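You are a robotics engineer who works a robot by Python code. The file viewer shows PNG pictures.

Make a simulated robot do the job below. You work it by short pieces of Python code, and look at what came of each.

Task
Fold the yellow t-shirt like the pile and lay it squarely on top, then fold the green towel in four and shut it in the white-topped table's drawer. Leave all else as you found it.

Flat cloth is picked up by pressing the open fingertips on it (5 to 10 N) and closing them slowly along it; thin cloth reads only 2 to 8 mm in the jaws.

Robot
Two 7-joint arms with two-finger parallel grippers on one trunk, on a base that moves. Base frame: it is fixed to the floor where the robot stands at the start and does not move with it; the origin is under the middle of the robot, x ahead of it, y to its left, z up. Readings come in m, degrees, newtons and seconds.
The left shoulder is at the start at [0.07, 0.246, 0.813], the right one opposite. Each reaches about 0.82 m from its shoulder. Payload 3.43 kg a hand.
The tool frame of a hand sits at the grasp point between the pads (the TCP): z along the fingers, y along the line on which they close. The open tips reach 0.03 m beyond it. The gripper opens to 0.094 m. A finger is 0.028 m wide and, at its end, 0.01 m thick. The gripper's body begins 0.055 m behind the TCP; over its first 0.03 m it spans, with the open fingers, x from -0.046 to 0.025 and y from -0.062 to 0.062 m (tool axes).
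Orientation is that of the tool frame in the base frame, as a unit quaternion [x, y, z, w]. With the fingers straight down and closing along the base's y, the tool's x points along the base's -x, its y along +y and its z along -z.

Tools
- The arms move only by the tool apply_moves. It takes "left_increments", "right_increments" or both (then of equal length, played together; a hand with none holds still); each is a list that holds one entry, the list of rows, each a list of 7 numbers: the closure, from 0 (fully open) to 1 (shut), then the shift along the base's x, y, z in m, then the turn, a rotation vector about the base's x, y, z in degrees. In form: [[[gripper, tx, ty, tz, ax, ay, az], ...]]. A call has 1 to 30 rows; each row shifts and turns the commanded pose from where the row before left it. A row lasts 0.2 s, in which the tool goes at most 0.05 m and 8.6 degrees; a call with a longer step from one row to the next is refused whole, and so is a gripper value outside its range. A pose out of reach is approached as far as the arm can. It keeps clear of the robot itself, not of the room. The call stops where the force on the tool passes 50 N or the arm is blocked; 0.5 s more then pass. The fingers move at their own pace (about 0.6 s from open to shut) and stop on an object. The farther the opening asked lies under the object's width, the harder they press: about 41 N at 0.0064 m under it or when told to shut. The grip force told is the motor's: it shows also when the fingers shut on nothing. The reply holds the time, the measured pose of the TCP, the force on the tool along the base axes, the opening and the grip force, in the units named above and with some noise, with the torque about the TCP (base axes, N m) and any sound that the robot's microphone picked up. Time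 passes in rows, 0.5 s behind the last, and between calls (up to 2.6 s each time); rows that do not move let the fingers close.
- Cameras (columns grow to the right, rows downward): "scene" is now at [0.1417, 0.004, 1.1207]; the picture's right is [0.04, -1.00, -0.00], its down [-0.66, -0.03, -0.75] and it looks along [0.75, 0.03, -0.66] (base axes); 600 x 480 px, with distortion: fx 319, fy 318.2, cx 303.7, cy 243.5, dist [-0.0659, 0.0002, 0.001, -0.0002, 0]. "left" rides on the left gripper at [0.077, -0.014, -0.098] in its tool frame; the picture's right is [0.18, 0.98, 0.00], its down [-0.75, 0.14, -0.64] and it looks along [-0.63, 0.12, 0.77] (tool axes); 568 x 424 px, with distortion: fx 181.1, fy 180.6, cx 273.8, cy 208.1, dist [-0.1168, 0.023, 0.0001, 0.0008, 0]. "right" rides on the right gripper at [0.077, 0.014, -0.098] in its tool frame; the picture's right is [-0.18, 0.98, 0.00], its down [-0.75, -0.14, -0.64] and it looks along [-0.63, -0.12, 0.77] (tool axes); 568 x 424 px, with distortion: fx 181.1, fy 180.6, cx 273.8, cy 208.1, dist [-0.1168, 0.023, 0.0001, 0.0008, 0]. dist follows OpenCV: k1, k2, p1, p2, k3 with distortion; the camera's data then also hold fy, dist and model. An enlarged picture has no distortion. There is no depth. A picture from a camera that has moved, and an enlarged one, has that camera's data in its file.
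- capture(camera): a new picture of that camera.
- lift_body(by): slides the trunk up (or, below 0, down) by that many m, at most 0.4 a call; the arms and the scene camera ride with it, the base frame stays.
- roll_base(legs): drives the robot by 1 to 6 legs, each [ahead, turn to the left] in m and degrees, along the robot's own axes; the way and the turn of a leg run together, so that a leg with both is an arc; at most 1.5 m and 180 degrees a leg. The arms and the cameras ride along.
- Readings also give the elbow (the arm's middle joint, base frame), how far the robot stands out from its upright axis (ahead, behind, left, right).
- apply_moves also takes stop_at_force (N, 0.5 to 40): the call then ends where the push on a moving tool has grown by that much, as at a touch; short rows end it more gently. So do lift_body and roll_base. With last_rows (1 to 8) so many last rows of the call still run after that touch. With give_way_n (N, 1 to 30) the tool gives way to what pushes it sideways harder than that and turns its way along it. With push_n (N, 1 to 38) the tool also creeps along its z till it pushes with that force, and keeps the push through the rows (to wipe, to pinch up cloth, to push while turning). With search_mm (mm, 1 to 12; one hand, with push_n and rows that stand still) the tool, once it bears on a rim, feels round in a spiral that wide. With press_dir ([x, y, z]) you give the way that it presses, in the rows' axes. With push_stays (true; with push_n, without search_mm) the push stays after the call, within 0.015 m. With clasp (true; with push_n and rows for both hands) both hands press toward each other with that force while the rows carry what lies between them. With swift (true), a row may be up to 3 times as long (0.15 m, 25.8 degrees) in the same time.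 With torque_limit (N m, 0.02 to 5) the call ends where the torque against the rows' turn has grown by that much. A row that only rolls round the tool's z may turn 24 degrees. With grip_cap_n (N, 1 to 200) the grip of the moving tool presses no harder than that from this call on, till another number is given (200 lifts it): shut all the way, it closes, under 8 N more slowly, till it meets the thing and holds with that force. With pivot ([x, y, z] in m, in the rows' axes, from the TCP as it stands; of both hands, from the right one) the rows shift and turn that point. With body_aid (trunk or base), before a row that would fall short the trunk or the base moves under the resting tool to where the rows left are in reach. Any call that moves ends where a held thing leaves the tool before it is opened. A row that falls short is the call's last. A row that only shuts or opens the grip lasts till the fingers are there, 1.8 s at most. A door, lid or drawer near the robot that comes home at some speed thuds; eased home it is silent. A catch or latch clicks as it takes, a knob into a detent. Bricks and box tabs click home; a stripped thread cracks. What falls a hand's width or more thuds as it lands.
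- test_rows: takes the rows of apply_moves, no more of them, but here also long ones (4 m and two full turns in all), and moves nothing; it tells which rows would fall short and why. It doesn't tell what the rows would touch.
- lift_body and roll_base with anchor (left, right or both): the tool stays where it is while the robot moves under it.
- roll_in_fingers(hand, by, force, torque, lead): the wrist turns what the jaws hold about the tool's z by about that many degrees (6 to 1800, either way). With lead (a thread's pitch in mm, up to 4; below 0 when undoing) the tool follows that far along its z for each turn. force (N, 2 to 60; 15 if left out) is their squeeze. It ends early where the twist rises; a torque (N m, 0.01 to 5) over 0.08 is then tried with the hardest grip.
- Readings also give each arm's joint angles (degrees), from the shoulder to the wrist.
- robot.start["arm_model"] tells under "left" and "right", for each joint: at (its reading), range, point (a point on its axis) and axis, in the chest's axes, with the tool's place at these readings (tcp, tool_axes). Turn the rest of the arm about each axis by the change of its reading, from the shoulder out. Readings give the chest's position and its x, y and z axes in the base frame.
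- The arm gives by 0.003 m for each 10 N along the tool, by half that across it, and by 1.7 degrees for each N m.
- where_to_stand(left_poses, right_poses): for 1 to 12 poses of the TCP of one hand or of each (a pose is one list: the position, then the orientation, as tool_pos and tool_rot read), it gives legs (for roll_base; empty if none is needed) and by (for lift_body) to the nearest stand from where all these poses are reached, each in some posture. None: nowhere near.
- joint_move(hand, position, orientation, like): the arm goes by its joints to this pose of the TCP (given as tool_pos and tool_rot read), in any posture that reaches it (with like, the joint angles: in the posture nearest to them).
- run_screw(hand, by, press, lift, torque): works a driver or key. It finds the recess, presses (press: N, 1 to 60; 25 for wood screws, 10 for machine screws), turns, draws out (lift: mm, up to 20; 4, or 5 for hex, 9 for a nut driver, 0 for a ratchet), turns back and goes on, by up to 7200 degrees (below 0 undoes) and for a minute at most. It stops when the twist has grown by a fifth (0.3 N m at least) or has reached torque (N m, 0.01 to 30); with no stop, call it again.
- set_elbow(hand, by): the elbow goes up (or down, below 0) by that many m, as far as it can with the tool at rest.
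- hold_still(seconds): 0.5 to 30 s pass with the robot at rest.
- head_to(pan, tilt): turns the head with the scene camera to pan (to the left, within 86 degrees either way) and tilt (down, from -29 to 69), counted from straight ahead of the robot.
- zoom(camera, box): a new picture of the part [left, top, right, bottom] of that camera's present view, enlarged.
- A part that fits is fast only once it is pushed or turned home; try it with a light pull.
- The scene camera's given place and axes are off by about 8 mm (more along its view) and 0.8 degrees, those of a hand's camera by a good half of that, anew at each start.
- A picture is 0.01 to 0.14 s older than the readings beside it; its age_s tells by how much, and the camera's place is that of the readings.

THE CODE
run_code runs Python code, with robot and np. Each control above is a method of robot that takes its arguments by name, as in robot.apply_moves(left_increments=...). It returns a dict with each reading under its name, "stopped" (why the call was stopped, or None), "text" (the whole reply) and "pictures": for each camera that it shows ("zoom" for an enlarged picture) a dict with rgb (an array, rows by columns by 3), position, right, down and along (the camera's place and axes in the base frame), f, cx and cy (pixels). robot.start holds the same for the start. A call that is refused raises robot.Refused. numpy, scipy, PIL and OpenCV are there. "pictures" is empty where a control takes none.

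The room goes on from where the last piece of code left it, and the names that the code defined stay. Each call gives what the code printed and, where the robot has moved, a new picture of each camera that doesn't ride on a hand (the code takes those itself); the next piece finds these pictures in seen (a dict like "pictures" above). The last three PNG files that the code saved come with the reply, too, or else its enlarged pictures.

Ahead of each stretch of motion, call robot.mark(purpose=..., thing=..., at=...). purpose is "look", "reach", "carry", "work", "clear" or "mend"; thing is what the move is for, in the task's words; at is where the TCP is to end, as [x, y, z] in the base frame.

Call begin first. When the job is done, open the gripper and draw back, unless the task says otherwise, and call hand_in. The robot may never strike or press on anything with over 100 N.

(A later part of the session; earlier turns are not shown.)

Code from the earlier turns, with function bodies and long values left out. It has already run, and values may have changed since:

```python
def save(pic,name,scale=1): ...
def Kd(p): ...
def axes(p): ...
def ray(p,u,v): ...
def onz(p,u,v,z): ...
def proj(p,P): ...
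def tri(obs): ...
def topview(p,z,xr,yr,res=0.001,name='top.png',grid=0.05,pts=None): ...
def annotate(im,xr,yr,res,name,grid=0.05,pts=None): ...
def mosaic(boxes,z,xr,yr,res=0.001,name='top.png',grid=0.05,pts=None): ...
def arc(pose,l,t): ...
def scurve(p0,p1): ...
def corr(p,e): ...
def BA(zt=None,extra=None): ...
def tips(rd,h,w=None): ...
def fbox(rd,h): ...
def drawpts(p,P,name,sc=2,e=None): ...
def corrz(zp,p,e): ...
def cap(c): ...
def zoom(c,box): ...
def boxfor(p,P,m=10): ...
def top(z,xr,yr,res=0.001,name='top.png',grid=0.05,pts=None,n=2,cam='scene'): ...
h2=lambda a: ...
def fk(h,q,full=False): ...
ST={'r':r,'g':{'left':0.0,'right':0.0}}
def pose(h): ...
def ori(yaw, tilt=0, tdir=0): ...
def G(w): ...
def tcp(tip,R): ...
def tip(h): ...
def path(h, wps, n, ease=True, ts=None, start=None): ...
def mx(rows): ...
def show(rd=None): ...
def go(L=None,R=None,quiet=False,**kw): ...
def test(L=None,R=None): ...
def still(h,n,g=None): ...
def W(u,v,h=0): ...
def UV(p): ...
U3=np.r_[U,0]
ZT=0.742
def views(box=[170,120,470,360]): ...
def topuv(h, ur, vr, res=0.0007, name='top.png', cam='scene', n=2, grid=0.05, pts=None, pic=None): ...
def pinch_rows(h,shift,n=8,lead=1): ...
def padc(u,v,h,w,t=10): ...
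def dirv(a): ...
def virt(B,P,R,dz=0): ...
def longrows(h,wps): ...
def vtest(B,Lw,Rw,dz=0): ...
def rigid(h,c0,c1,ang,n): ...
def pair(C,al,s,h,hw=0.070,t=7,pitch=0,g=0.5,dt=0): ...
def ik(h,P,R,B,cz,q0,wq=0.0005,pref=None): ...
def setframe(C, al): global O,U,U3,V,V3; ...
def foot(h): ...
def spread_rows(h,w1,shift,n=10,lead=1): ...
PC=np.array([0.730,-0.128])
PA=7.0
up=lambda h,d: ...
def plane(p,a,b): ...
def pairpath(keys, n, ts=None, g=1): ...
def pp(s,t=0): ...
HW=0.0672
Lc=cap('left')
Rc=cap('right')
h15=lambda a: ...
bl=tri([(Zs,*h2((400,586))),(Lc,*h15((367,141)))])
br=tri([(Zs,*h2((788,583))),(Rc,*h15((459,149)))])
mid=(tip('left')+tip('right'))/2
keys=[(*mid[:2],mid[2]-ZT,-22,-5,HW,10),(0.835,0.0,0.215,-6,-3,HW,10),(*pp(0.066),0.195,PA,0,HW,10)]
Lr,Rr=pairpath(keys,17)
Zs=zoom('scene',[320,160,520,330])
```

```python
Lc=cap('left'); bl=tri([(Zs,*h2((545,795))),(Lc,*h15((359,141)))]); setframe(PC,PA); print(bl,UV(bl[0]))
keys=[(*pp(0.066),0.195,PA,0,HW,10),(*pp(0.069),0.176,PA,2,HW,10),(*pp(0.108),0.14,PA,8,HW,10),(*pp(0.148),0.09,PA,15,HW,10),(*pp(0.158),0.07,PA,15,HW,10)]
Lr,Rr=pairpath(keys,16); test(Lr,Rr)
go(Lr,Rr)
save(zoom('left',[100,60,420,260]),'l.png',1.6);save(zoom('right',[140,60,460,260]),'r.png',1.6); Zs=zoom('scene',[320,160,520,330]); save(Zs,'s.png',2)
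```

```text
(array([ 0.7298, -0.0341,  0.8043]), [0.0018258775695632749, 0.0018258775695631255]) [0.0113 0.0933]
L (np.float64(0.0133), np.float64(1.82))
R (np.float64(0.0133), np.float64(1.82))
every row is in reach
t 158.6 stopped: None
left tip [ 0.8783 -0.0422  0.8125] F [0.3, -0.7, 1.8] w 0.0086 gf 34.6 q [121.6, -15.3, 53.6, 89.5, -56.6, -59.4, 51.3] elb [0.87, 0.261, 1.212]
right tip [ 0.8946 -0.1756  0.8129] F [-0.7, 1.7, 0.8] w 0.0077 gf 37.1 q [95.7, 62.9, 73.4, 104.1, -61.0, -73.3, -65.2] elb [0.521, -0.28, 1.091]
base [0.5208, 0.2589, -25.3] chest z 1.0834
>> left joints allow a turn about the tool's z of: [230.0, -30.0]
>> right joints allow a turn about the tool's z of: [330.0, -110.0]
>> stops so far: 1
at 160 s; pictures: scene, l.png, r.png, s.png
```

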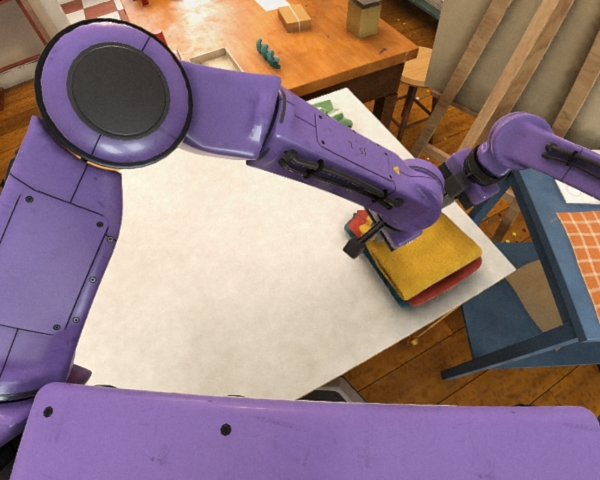

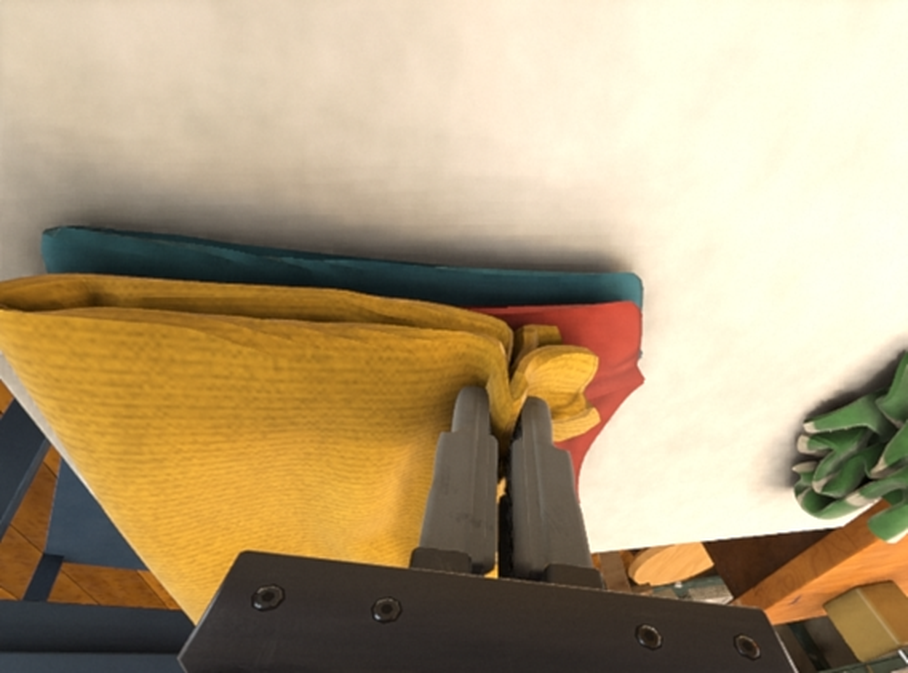

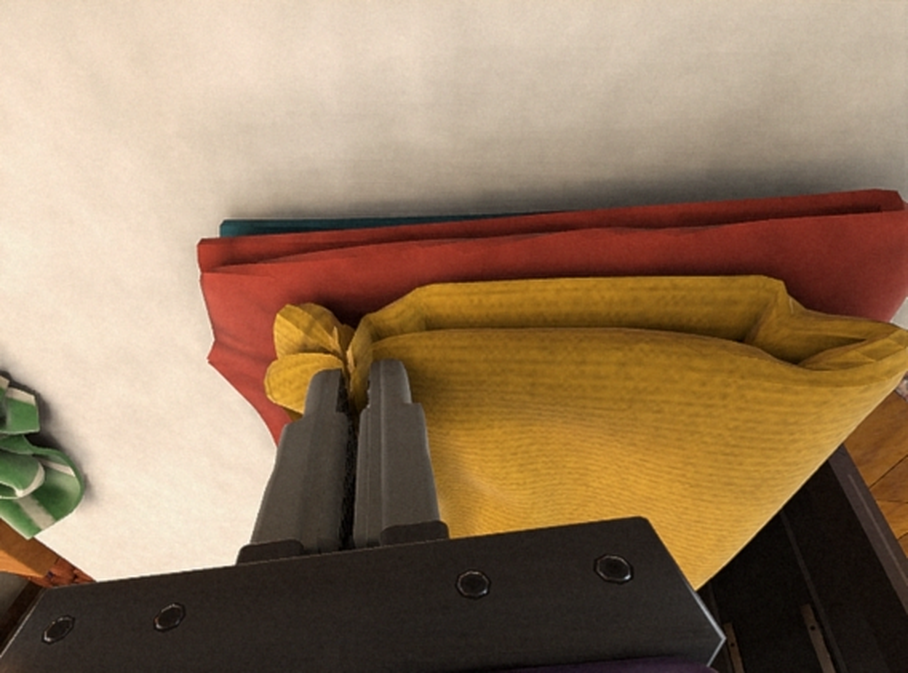

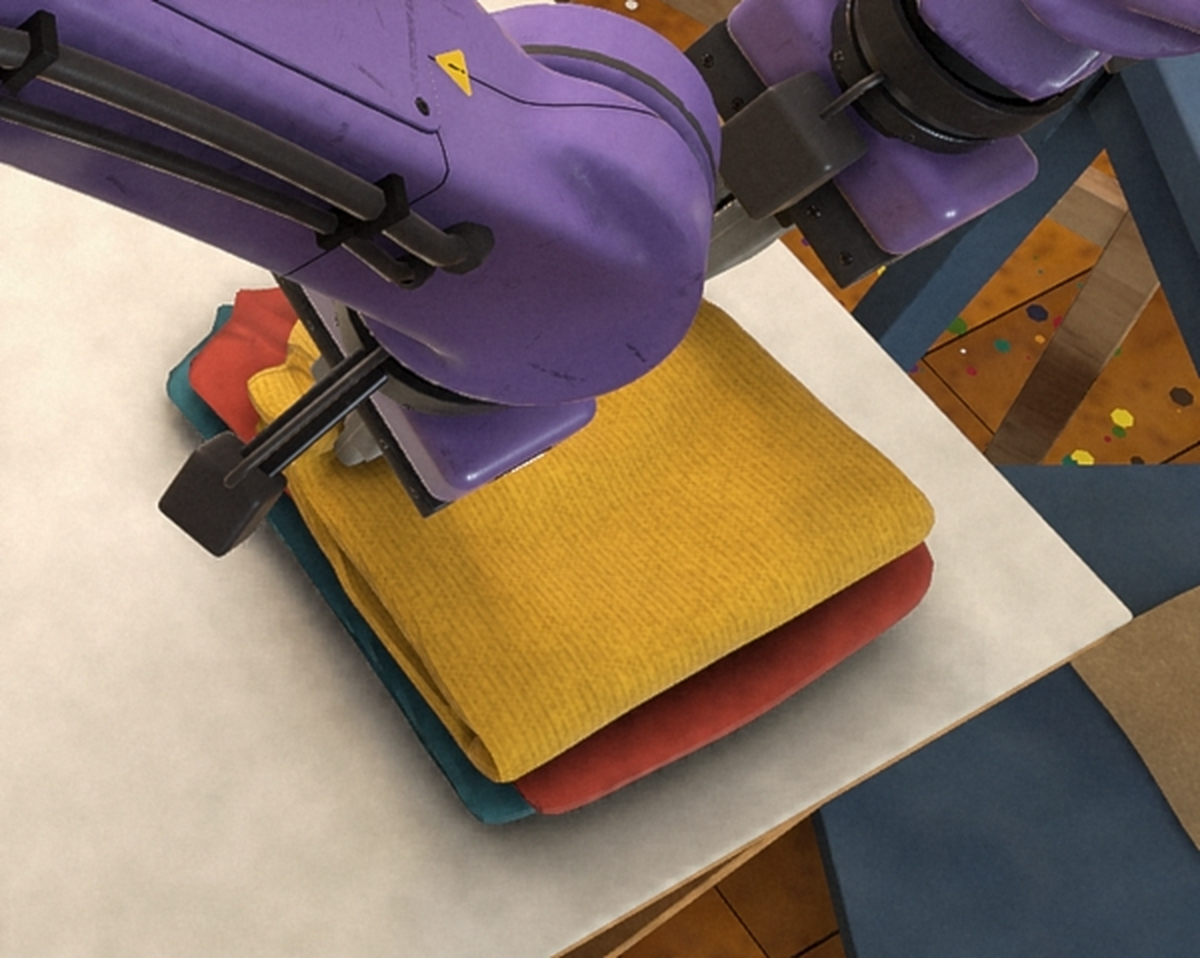

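```python
for px in[(505,780),(932,530),(700,665)]: print(UV(onz(Zs,*h2(px),0.795)))
for px in[(548,812),(930,585),(740,728)]: print('red',UV(onz(Zs,*h2(px),0.772)))
rd=robot.set_elbow(hand='left',by=-0.11); ST['r']=rd; show()
keys=[(*pp(0.158),0.07,PA,15,HW,10),(*pp(0.152,-0.002),0.058,PA,9,HW,10),(*pp(0.146,-0.003),0.046,PA,0,HW,10)]
Lr,Rr=pairpath(keys,8); test(Lr,Rr)
go(Lr,Rr)
save(zoom('left',[100,60,420,260]),'l.png',1.6);save(zoom('right',[140,60,460,260]),'r.png',1.6); Zs=zoom('scene',[320,160,520,330]); save(Zs,'s.png',2)
```

```text
[0.0238 0.099 ]
[ 0.0216 -0.0919]
[0.0231 0.0149]
red [0.0105 0.0833]
red [ 0.0084 -0.0927]
red [0.0009 0.0054]
t 163.7 stopped: None
left tip [ 0.8778 -0.0418  0.8122] F [0.4, -0.7, 1.7] w 0.0086 gf 35.3 q [96.4, -3.0, 74.8, 89.6, -75.4, -89.4, 63.1] elb [0.934, 0.292, 1.107]
right tip [ 0.895  -0.1753  0.8125] F [-0.6, 1.6, 0.6] w 0.0077 gf 36.8 q [95.7, 62.7, 73.4, 103.9, -61.0, -73.3, -65.1] elb [0.521, -0.28, 1.09]
base [0.5208, 0.2589, -25.3] chest z 1.0832
>> stops so far: 1
L (np.float64(0.0037), np.float64(2.81))
R (np.float64(0.0037), np.float64(2.81))
every row is in reach
t 165.8 stopped: None
left tip [ 0.8712 -0.0459  0.7958] F [6.5, -0.1, 17.1] w 0.0086 gf 35.4 q [89.7, 1.4, 78.9, 86.2, -71.9, -83.1, 52.7] elb [0.946, 0.311, 1.076]
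right tip [ 0.8878 -0.1791  0.7968] F [6.3, 0.5, 15.7] w 0.0077 gf 37.8 q [97.1, 53.7, 69.6, 94.2, -51.3, -86.1, -60.7] elb [0.566, -0.27, 1.097]
base [0.5209, 0.2589, -25.2] chest z 1.0828
>> left joints allow a turn about the tool's z of: [220.0, -140.0]
>> right joints allow a turn about the tool's z of: [310.0, -120.0]
>> stops so far: 1
at 167 s; pictures: scene, l.png, r.png, s.png
```

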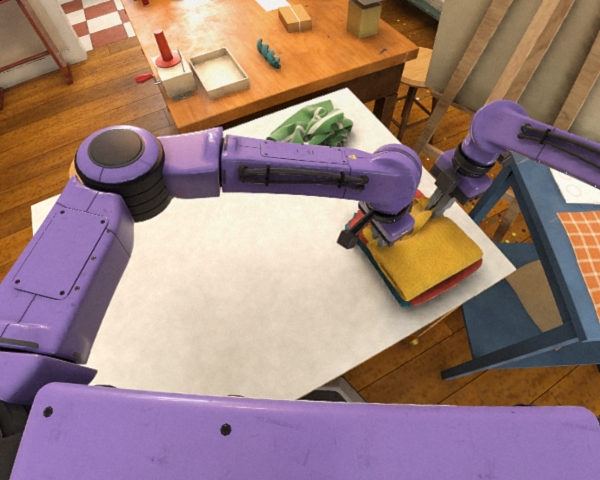

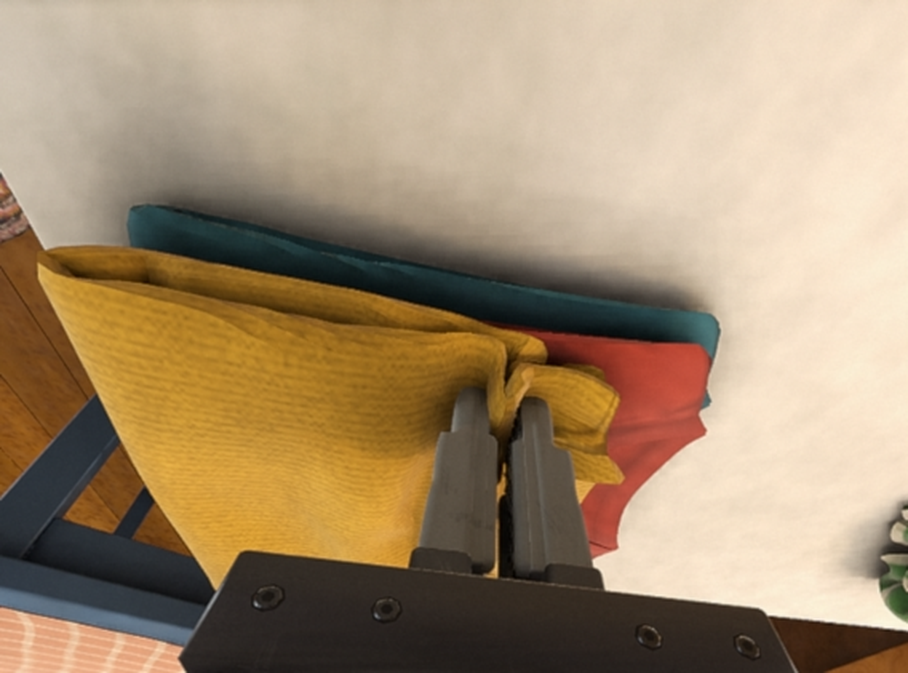

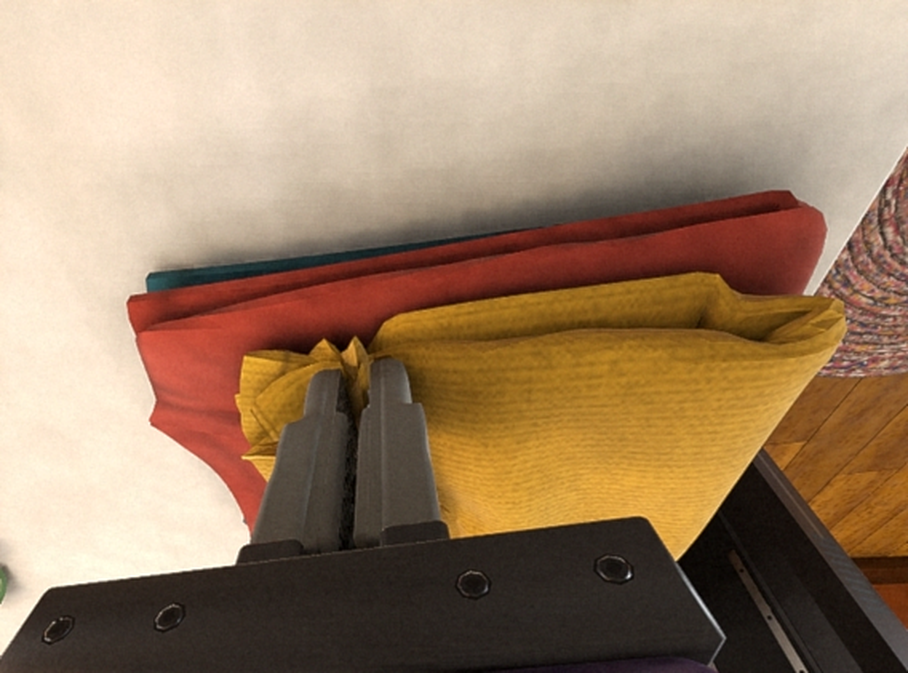

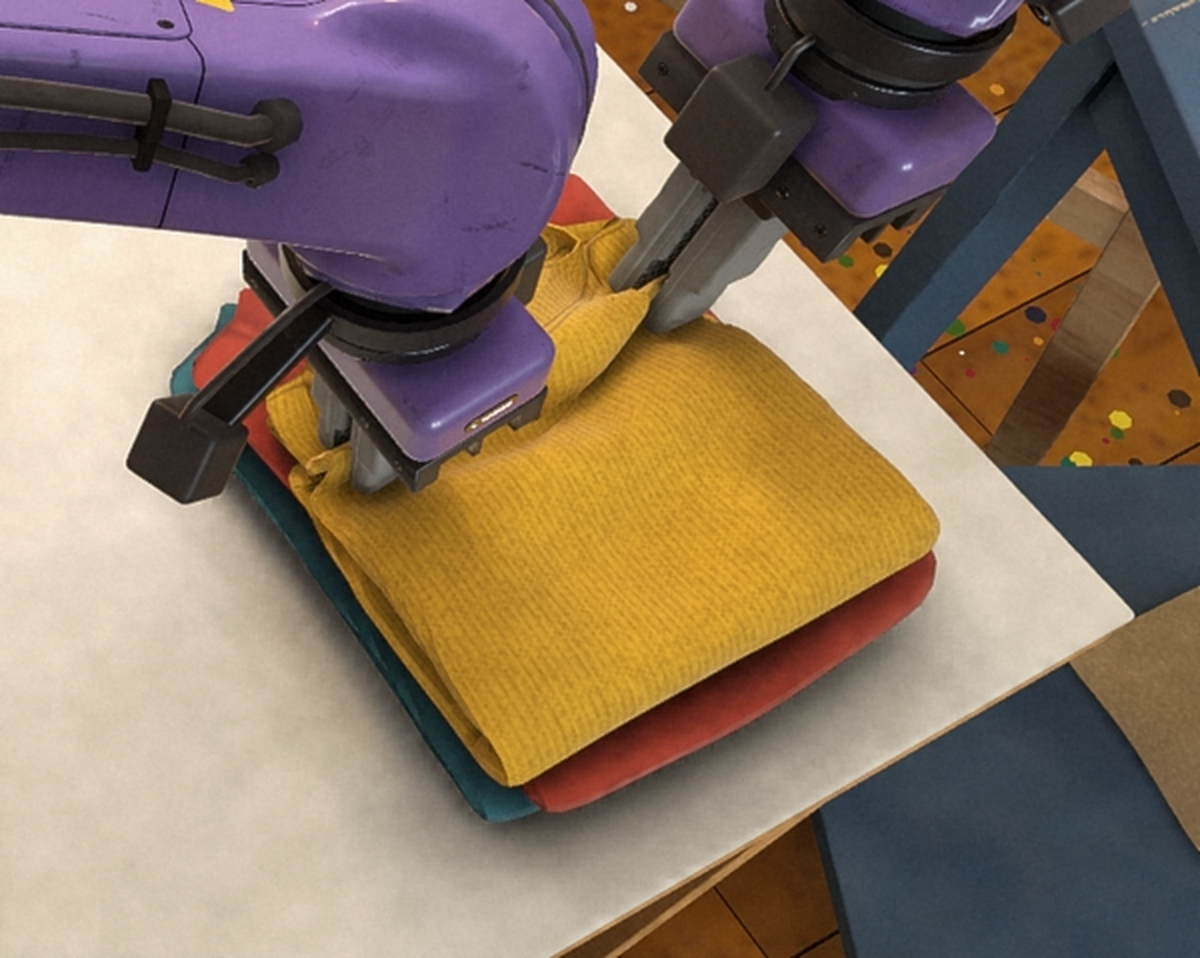

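```python
go([[1,0,0,0.0026,0,0,0]]*2,[[1,0,0,0.0028,0,0,0]]*2)
robot.mark(purpose='work',thing='yellow t-shirt',at=list(map(float,tcp(*pair(PC,PA,0.168,0.055)[0][:2]))))
ST['g']['left']=ST['g']['right']=G(0.008)
go(spread_rows('left',0.068,U3*0.022,n=10,lead=0),spread_rows('right',0.068,U3*0.022,n=10,lead=0))
save(zoom('left',[100,60,420,260]),'l.png',1.6);save(zoom('right',[140,60,460,260]),'r.png',1.6); Zs=zoom('scene',[320,160,520,330]); save(Zs,'s.png',2)
```

```text
t 169.6 stopped: None
left tip [ 0.8693 -0.0462  0.7972] F [4.6, -0.3, 9.1] w 0.0086 gf 35.6 q [90.0, 1.5, 79.0, 86.2, -70.9, -83.2, 52.6] elb [0.946, 0.31, 1.077]
right tip [ 0.8862 -0.1792  0.7984] F [4.1, 1.3, 8.5] w 0.0077 gf 36.7 q [97.6, 53.4, 69.3, 94.1, -50.4, -87.2, -60.5] elb [0.566, -0.27, 1.098]
base [0.5207, 0.2589, -25.3] chest z 1.0824
>> left joints allow a turn about the tool's z of: [230.0, -150.0]
>> right joints allow a turn about the tool's z of: [310.0, -120.0]
>> stops so far: 1
t 172.1 stopped: None
left tip [ 0.8886 -0.0431  0.7938] F [-1.1, 0.1, 2.6] w 0.0677 gf 0.2 q [88.5, 3.3, 79.9, 84.6, -70.7, -83.7, 49.1] elb [0.951, 0.319, 1.07]
right tip [ 0.9052 -0.1776  0.7947] F [-1.3, 0.1, 2.4] w 0.0677 gf 0.4 q [95.7, 48.8, 70.9, 88.6, -49.1, -89.0, -60.2] elb [0.5891, -0.262, 1.094]
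base [0.5207, 0.2589, -25.3] chest z 1.0826
>> left joints allow a turn about the tool's z of: [220.0, -150.0]
>> right joints allow a turn about the tool's z of: [300.0, -120.0]
>> stops so far: 1
at 172 s; pictures: scene, l.png, r.png, s.png
```

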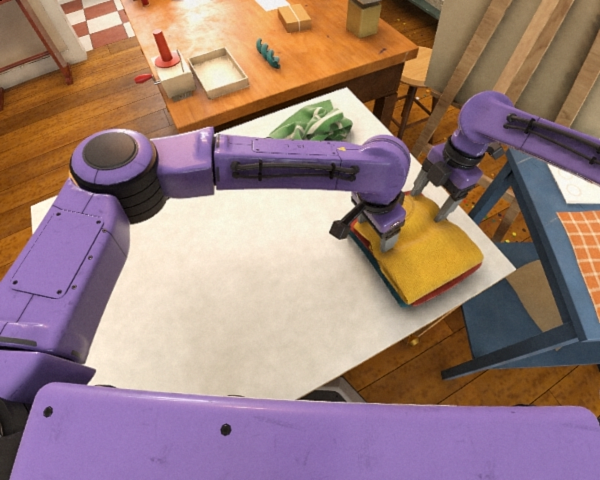

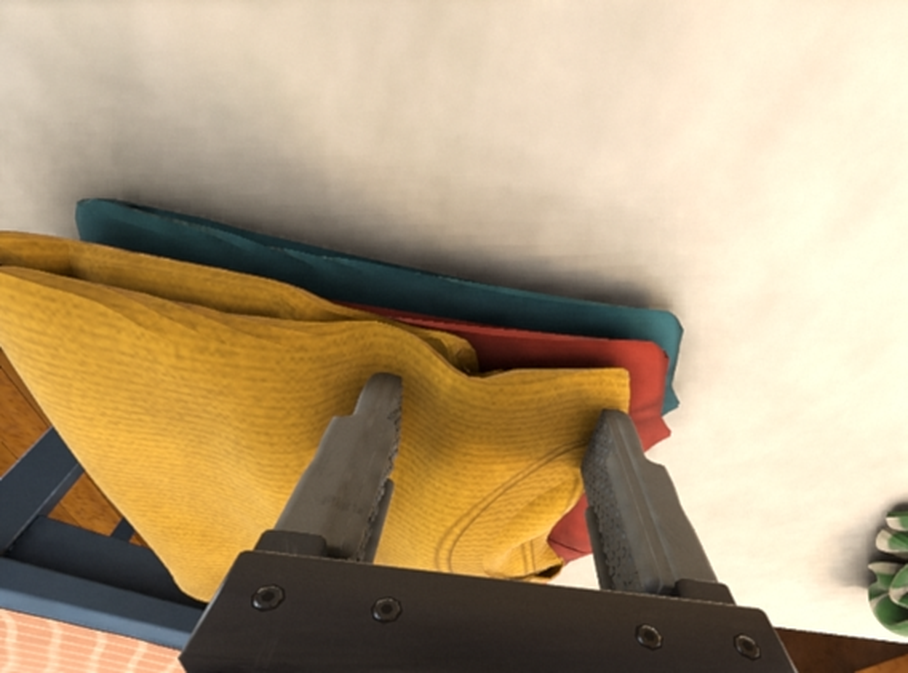

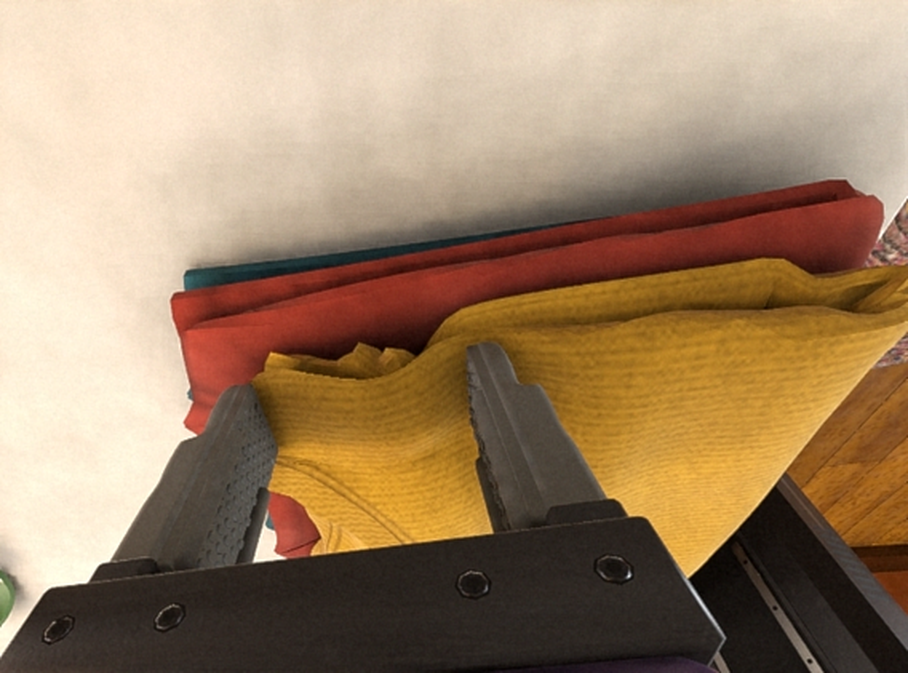

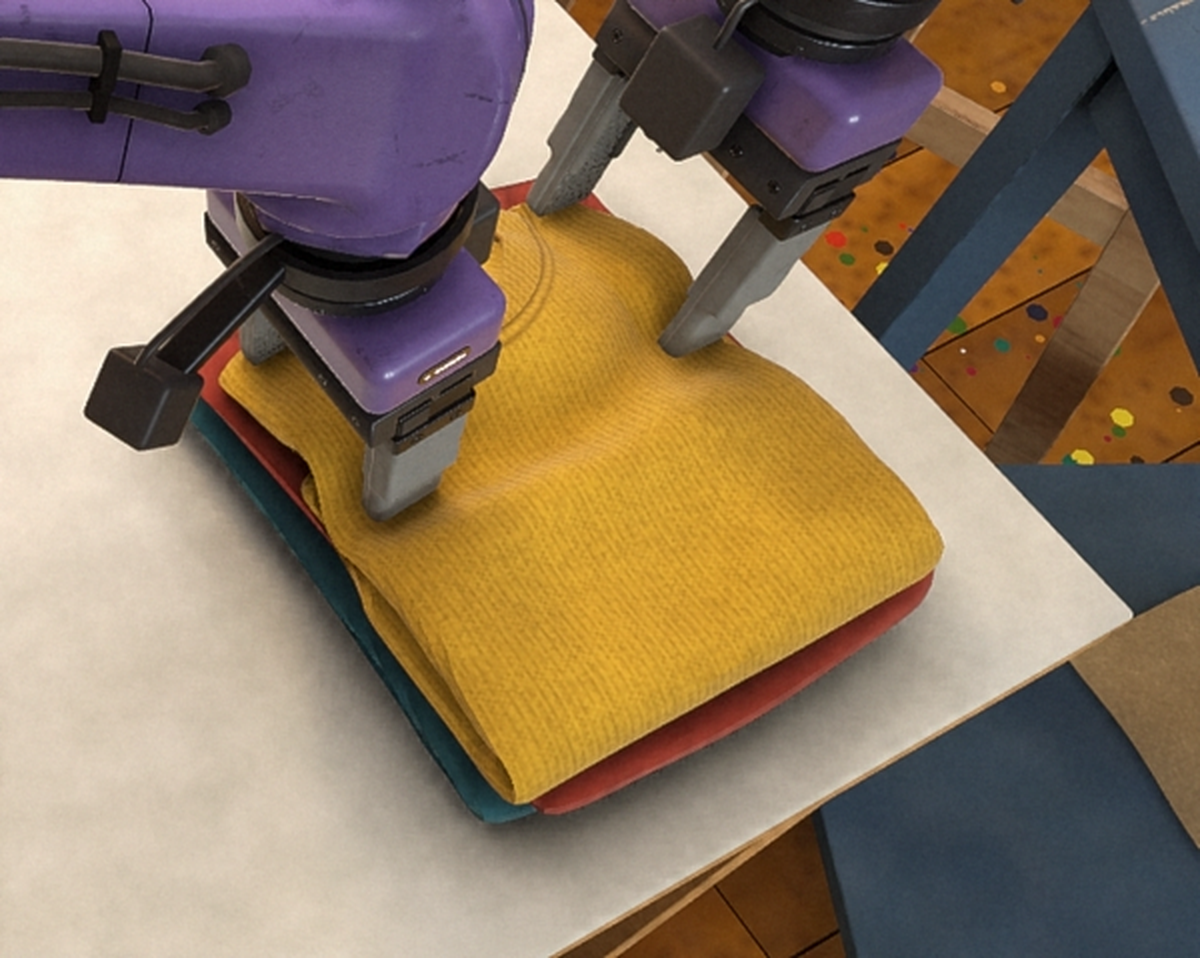

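```python
robot.mark(purpose='clear',thing='yellow t-shirt',at=list(map(float,tcp(*pair(PC,PA,0.2,0.13,hw=0.1)[0][:2]))))
b=pair(PC,PA,0.17,0.075,hw=0.069,t=10,g=G(0.068),dt=-0.003); c=pair(PC,PA,0.21,0.11,hw=0.125,t=14,g=G(0.068),dt=-0.003)
Lr=path('left',[b[0],c[0]],8);Rr=path('right',[b[1],(pair(PC,PA,0.19,0.11,hw=0.095,t=10)[1][0],b[1][1],G(0.068))],8)
go(Lr,Rr)
save(zoom('left',[120,90,380,260]),'l.png',1.8);save(zoom('right',[160,80,420,250]),'r.png',1.8); Zs=zoom('scene',[320,160,520,330]); save(Zs,'s.png',2)
```

```text
t 174.3 stopped: None
left tip [0.9243 0.0183 0.8513] F [0.0, 0.2, 0.6] w 0.0677 gf 0.0 q [94.1, 20.2, 82.9, 101.0, -68.7, -84.2, 48.0] elb [0.979, 0.399, 1.1]
right tip [ 0.9303 -0.199   0.8508] F [0.2, 0.6, -0.3] w 0.0677 gf 0.0 q [100.2, 45.7, 72.7, 80.9, -41.7, -97.4, -60.7] elb [0.602, -0.255, 1.114]
base [0.5208, 0.2589, -25.3] chest z 1.0834
>> left joints allow a turn about the tool's z of: [230.0, -180.0]
>> right joints allow a turn about the tool's z of: [290.0, -120.0]
>> stops so far: 1
at 174 s; pictures: scene, l.png, r.png, s.png
```

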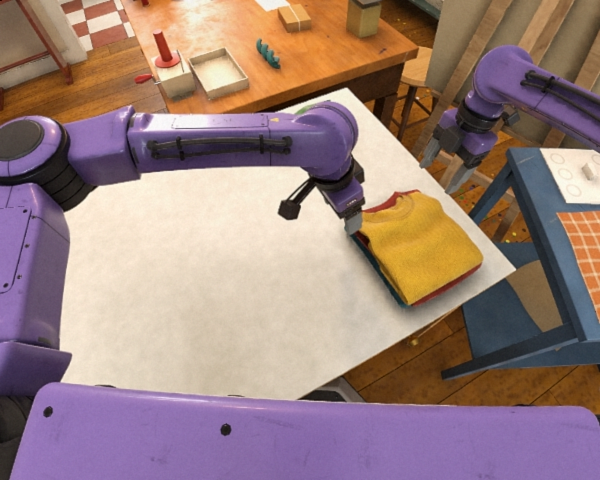

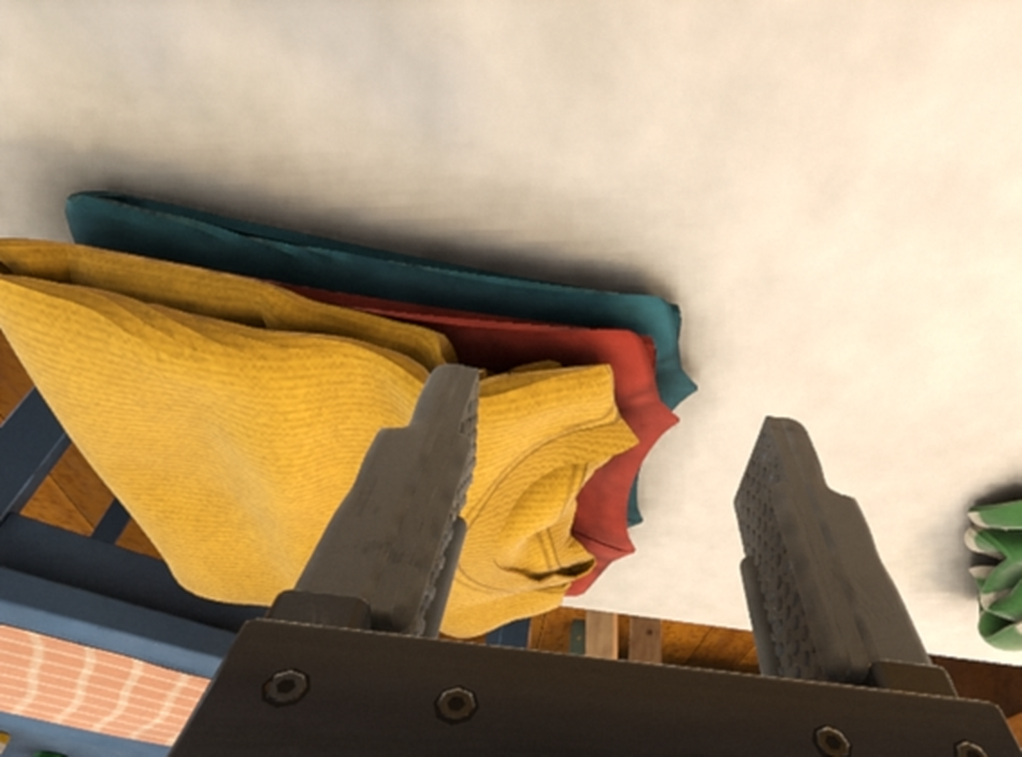

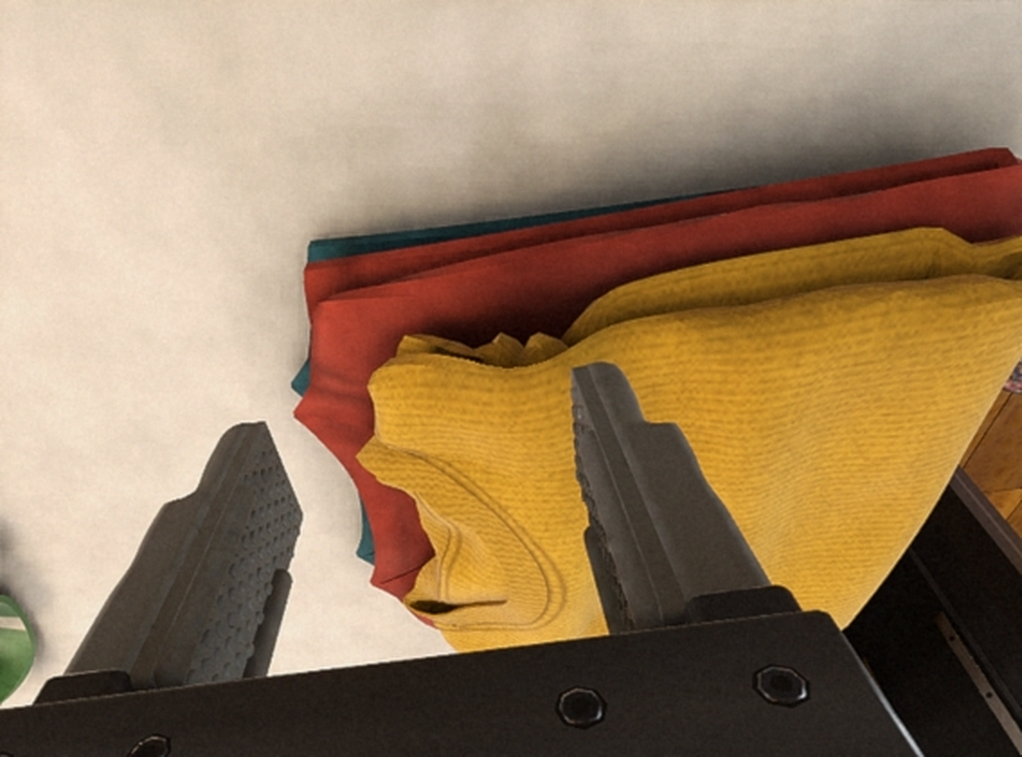

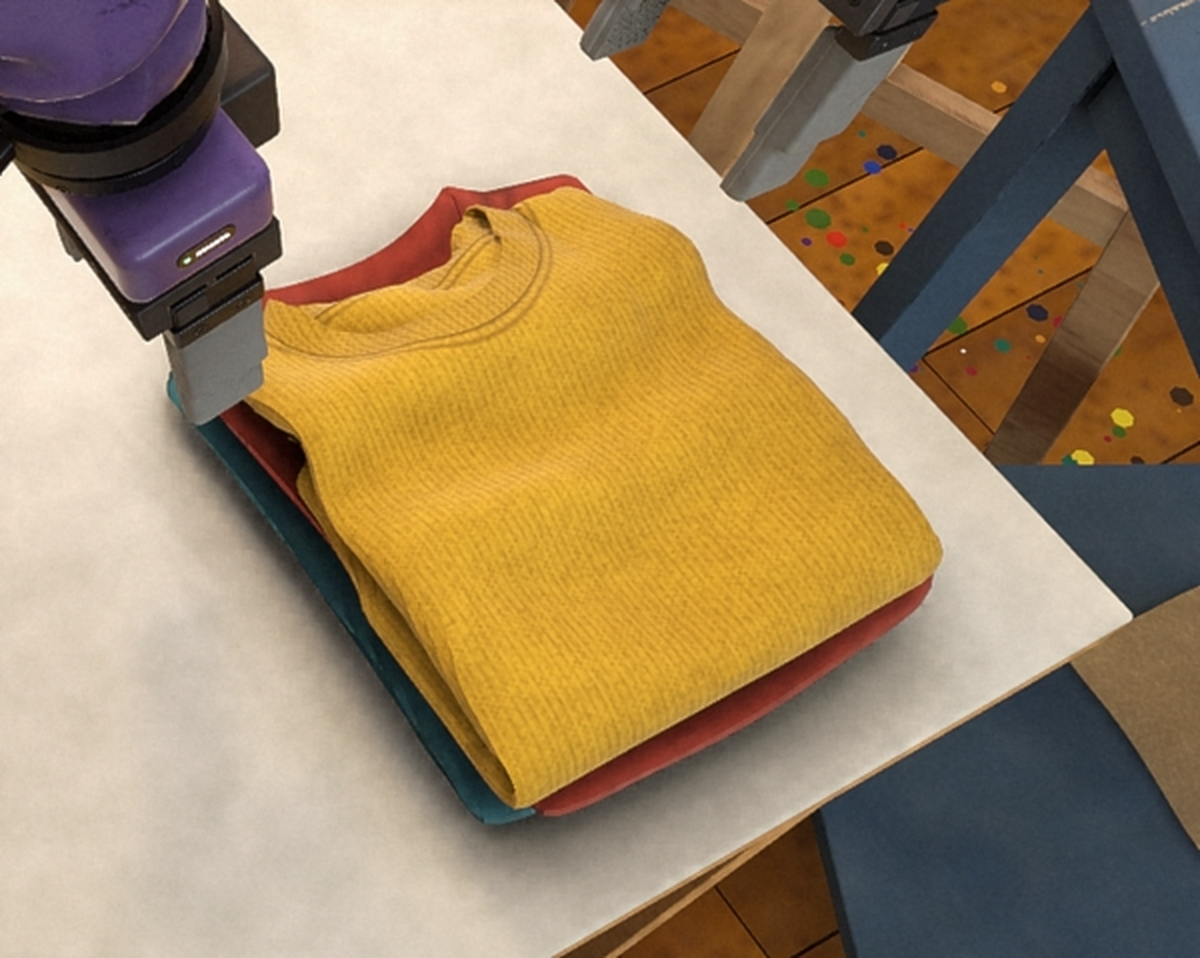

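```python
a=topuv(0.045,(-0.02,0.28),(0.0,0.13),0.0003,'l.png',cam='left',n=1,grid=0.02)
a=topuv(0.045,(-0.02,0.28),(-0.13,0.0),0.0003,'r.png',cam='right',n=1,grid=0.02)
a=topuv(0.055,(-0.02,0.28),(-0.13,0.13),0.0003,'s.png',cam='scene',n=1,grid=0.02)
```

```text
at 174 s; pictures: l.png, r.png, s.png
```

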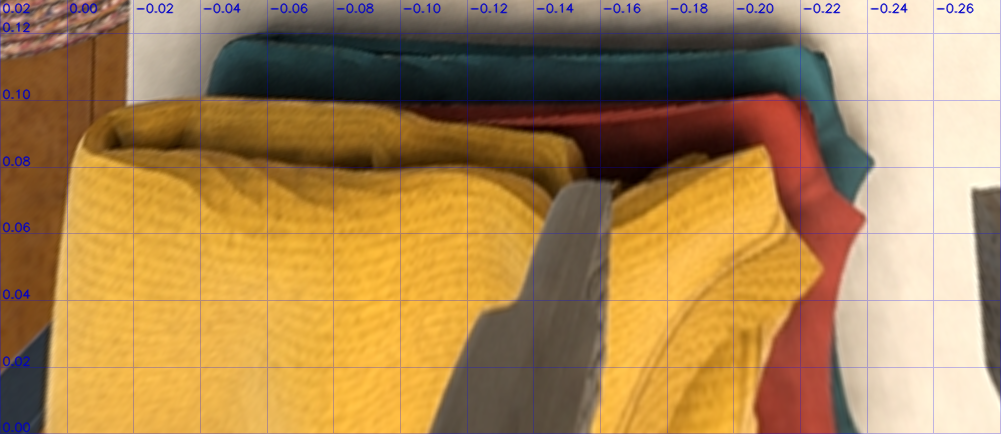

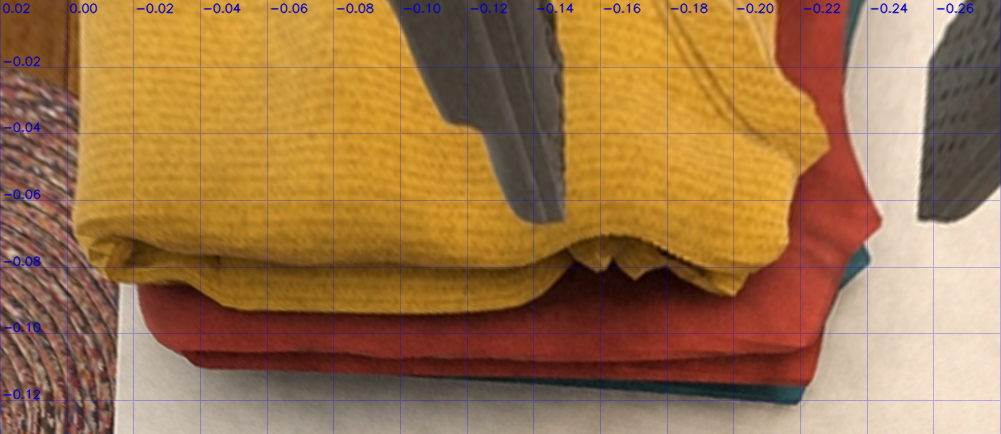

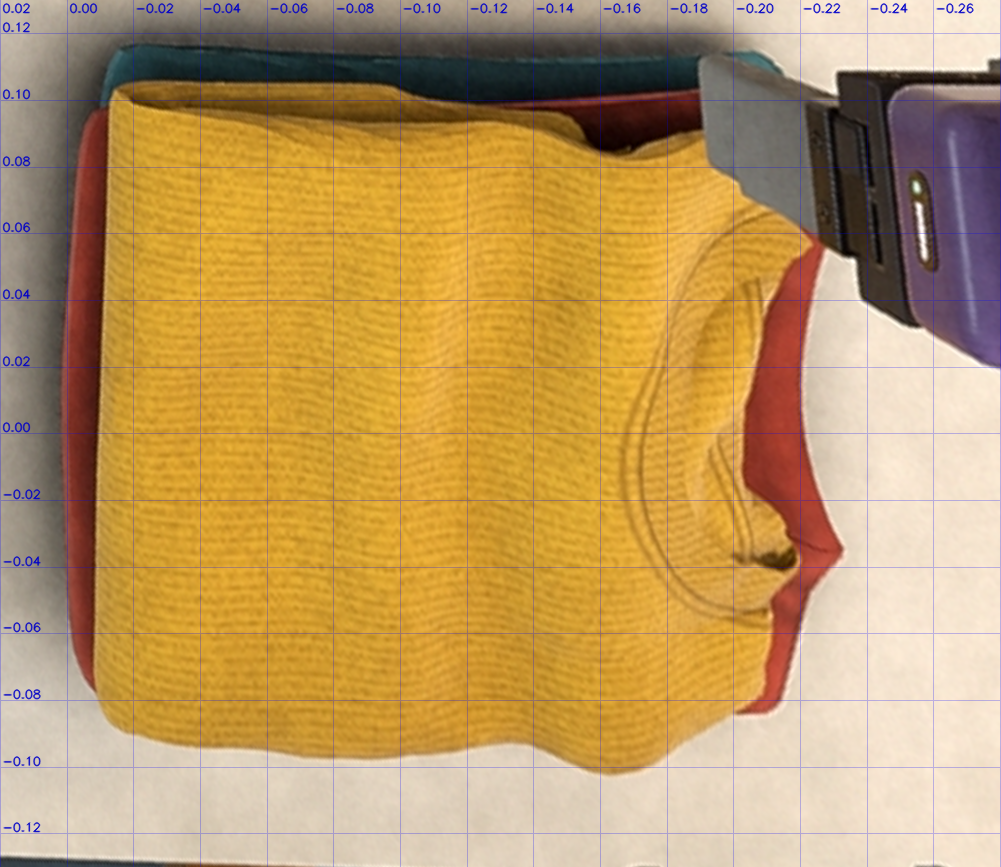

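```python
kw=dict(hw=0.065,t=10,dt=0.0,pitch=-3,g=G(0.06))
b=pair(PC,PA,0.156,0.085,**kw); c=pair(PC,PA,0.154,0.058,**kw)
robot.mark(purpose='mend',thing='yellow t-shirt',at=list(map(float,tcp(*c[0][:2]))))
go(path('left',[b[0],c[0]],8),path('right',[b[1],c[1]],8))
if ST['r']['left_joint angles'][1]>-8:
    go(still('left',7),still('right',7),push_n=6)
    go(spread_rows('left',0.086,U3*0.009,n=6,lead=0),spread_rows('right',0.086,U3*0.009,n=6,lead=0))
save(zoom('left',[100,60,420,260]),'l.png',1.6);save(zoom('right',[140,60,460,260]),'r.png',1.6); Zs=zoom('scene',[320,160,520,330]); save(Zs,'s.png',2)
```

```text
t 176.6 stopped: None
left tip [ 0.875  -0.0444  0.8   ] F [0.1, -0.5, 2.0] w 0.0596 gf 0.0 q [88.4, 3.7, 81.1, 85.5, -68.5, -83.2, 48.8] elb [0.9519, 0.32, 1.07]
right tip [ 0.8909 -0.1735  0.8002] F [0.1, 0.5, 1.0] w 0.0587 gf 0.6 q [97.3, 49.9, 69.8, 91.3, -47.7, -91.6, -57.5] elb [0.584, -0.264, 1.099]
base [0.5208, 0.2589, -25.3] chest z 1.0823
>> left joints allow a turn about the tool's z of: [220.0, -150.0]
>> right joints allow a turn about the tool's z of: [300.0, -120.0]
>> stops so far: 1
t 178.6 stopped: None
left tip [ 0.875  -0.0455  0.7954] F [0.0, -0.5, 3.0] w 0.0596 gf 0.0 q [88.1, 3.4, 80.6, 84.9, -68.9, -82.6, 48.3] elb [0.951, 0.319, 1.068]
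right tip [ 0.8909 -0.1724  0.7946] F [-0.8, -0.7, 5.1] w 0.0587 gf 0.4 q [96.8, 49.5, 69.5, 91.1, -48.4, -90.7, -57.8] elb [0.585, -0.263, 1.097]
base [0.5208, 0.2589, -25.3] chest z 1.0823
>> left joints allow a turn about the tool's z of: [220.0, -150.0]
>> right joints allow a turn about the tool's z of: [300.0, -120.0]
>> stops so far: 1
t 180.4 stopped: None
left tip [ 0.8833 -0.0447  0.795 ] F [0.4, -0.1, 1.8] w 0.086 gf 0.1 q [88.1, 3.8, 80.6, 84.1, -68.4, -82.5, 47.1] elb [0.952, 0.321, 1.068]
right tip [ 0.8994 -0.1712  0.7932] F [-1.2, -0.2, 2.5] w 0.0857 gf 0.3 q [96.6, 47.5, 69.5, 88.7, -47.5, -91.0, -58.0] elb [0.595, -0.26, 1.097]
base [0.5208, 0.2589, -25.3] chest z 1.0823
>> left joints allow a turn about the tool's z of: [220.0, -160.0]
>> right joints allow a turn about the tool's z of: [300.0, -120.0]
>> stops so far: 1
at 180 s; pictures: scene, l.png, r.png, s.png
```

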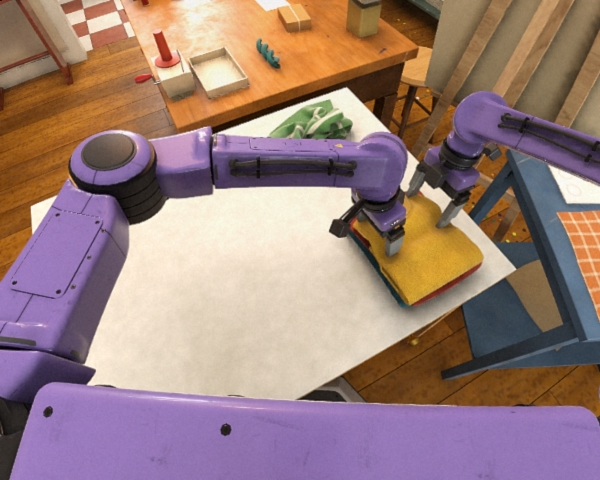

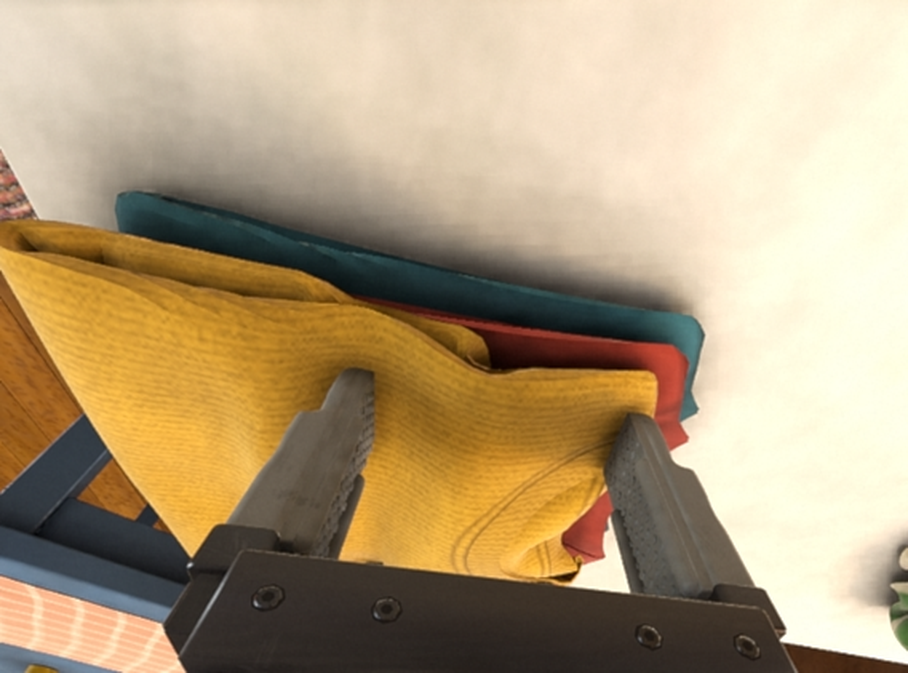

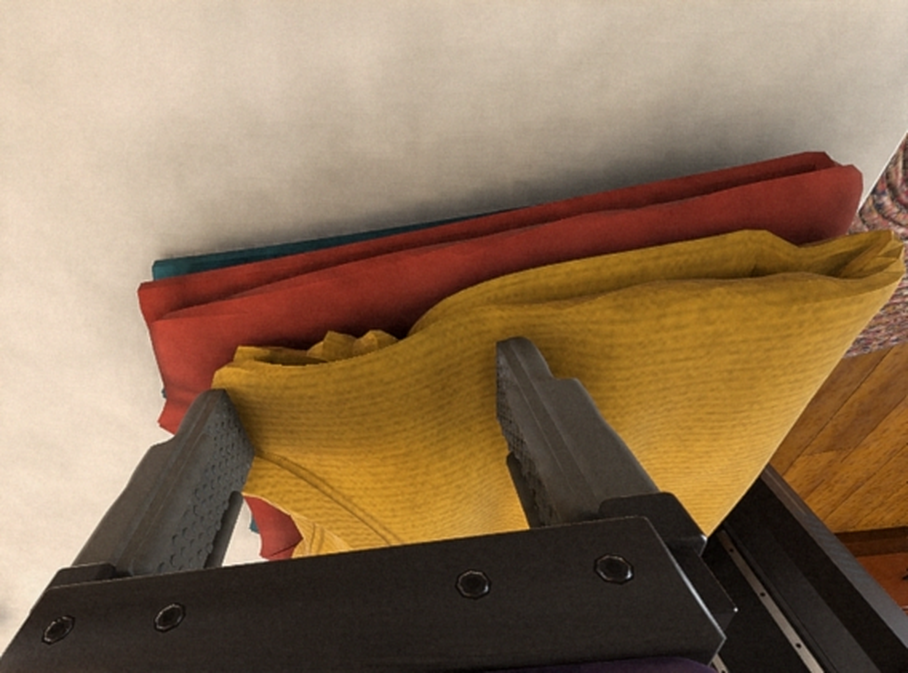

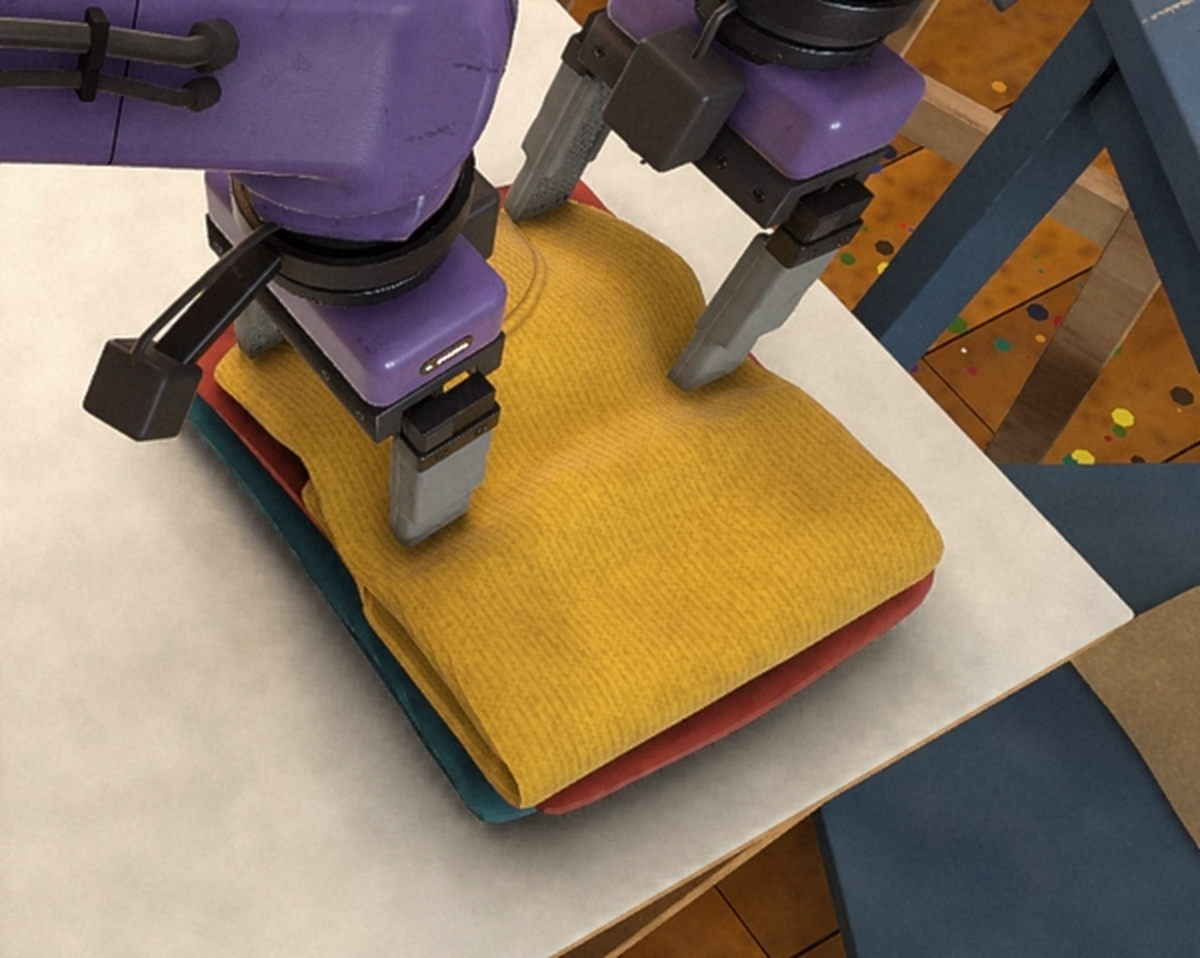

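```python
robot.mark(purpose='clear',thing='yellow t-shirt',at=[1.05,0.15,0.95])
up=lambda h,d:(tip(h)+[0,0,d],pose(h)[1],ST['g'][h])
Lr=path('left',[up('left',0.035),(np.array([1.0,0.08,0.89]),ori(-65,10,-30),G(0.07)),(np.array([1.10,0.17,0.90]),ori(-40,15,-30),G(0.06))],14)
Rr=path('right',[up('right',0.035),(np.array([0.97,-0.14,0.90]),ori(55,10,20),G(0.07)),(np.array([1.06,-0.10,0.91]),ori(10,15,0),G(0.06))],14)
test(Lr,Rr)
go(Lr,Rr)
save(cap('left'),'l.png',2);save(cap('right'),'r.png',2); Zs=zoom('scene',[320,160,520,330]); save(Zs,'s.png',2)
```

```text
L (np.float64(0.0392), np.float64(5.5))
R (np.float64(0.0239), np.float64(8.28))
every row is in reach
t 183.7 stopped: None
left tip [1.1008 0.1706 0.8998] F [0.1, 0.3, -0.1] w 0.0607 gf 0.0 q [105.9, 44.1, 75.6, 101.7, -64.7, -90.2, 69.9] elb [0.971, 0.523, 1.138]
right tip [ 1.0601 -0.1001  0.9098] F [-0.4, 0.0, -0.3] w 0.0605 gf 0.1 q [113.6, 22.0, 60.4, 74.6, -47.5, -75.2, 31.7] elb [0.683, -0.179, 1.181]
base [0.5208, 0.2589, -25.3] chest z 1.0827
>> left joints allow a turn about the tool's z of: [250.0, -180.0]
>> right joints allow a turn about the tool's z of: [190.0, -210.0]
>> stops so far: 1
at 184 s; pictures: scene, l.png, r.png, s.png
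```

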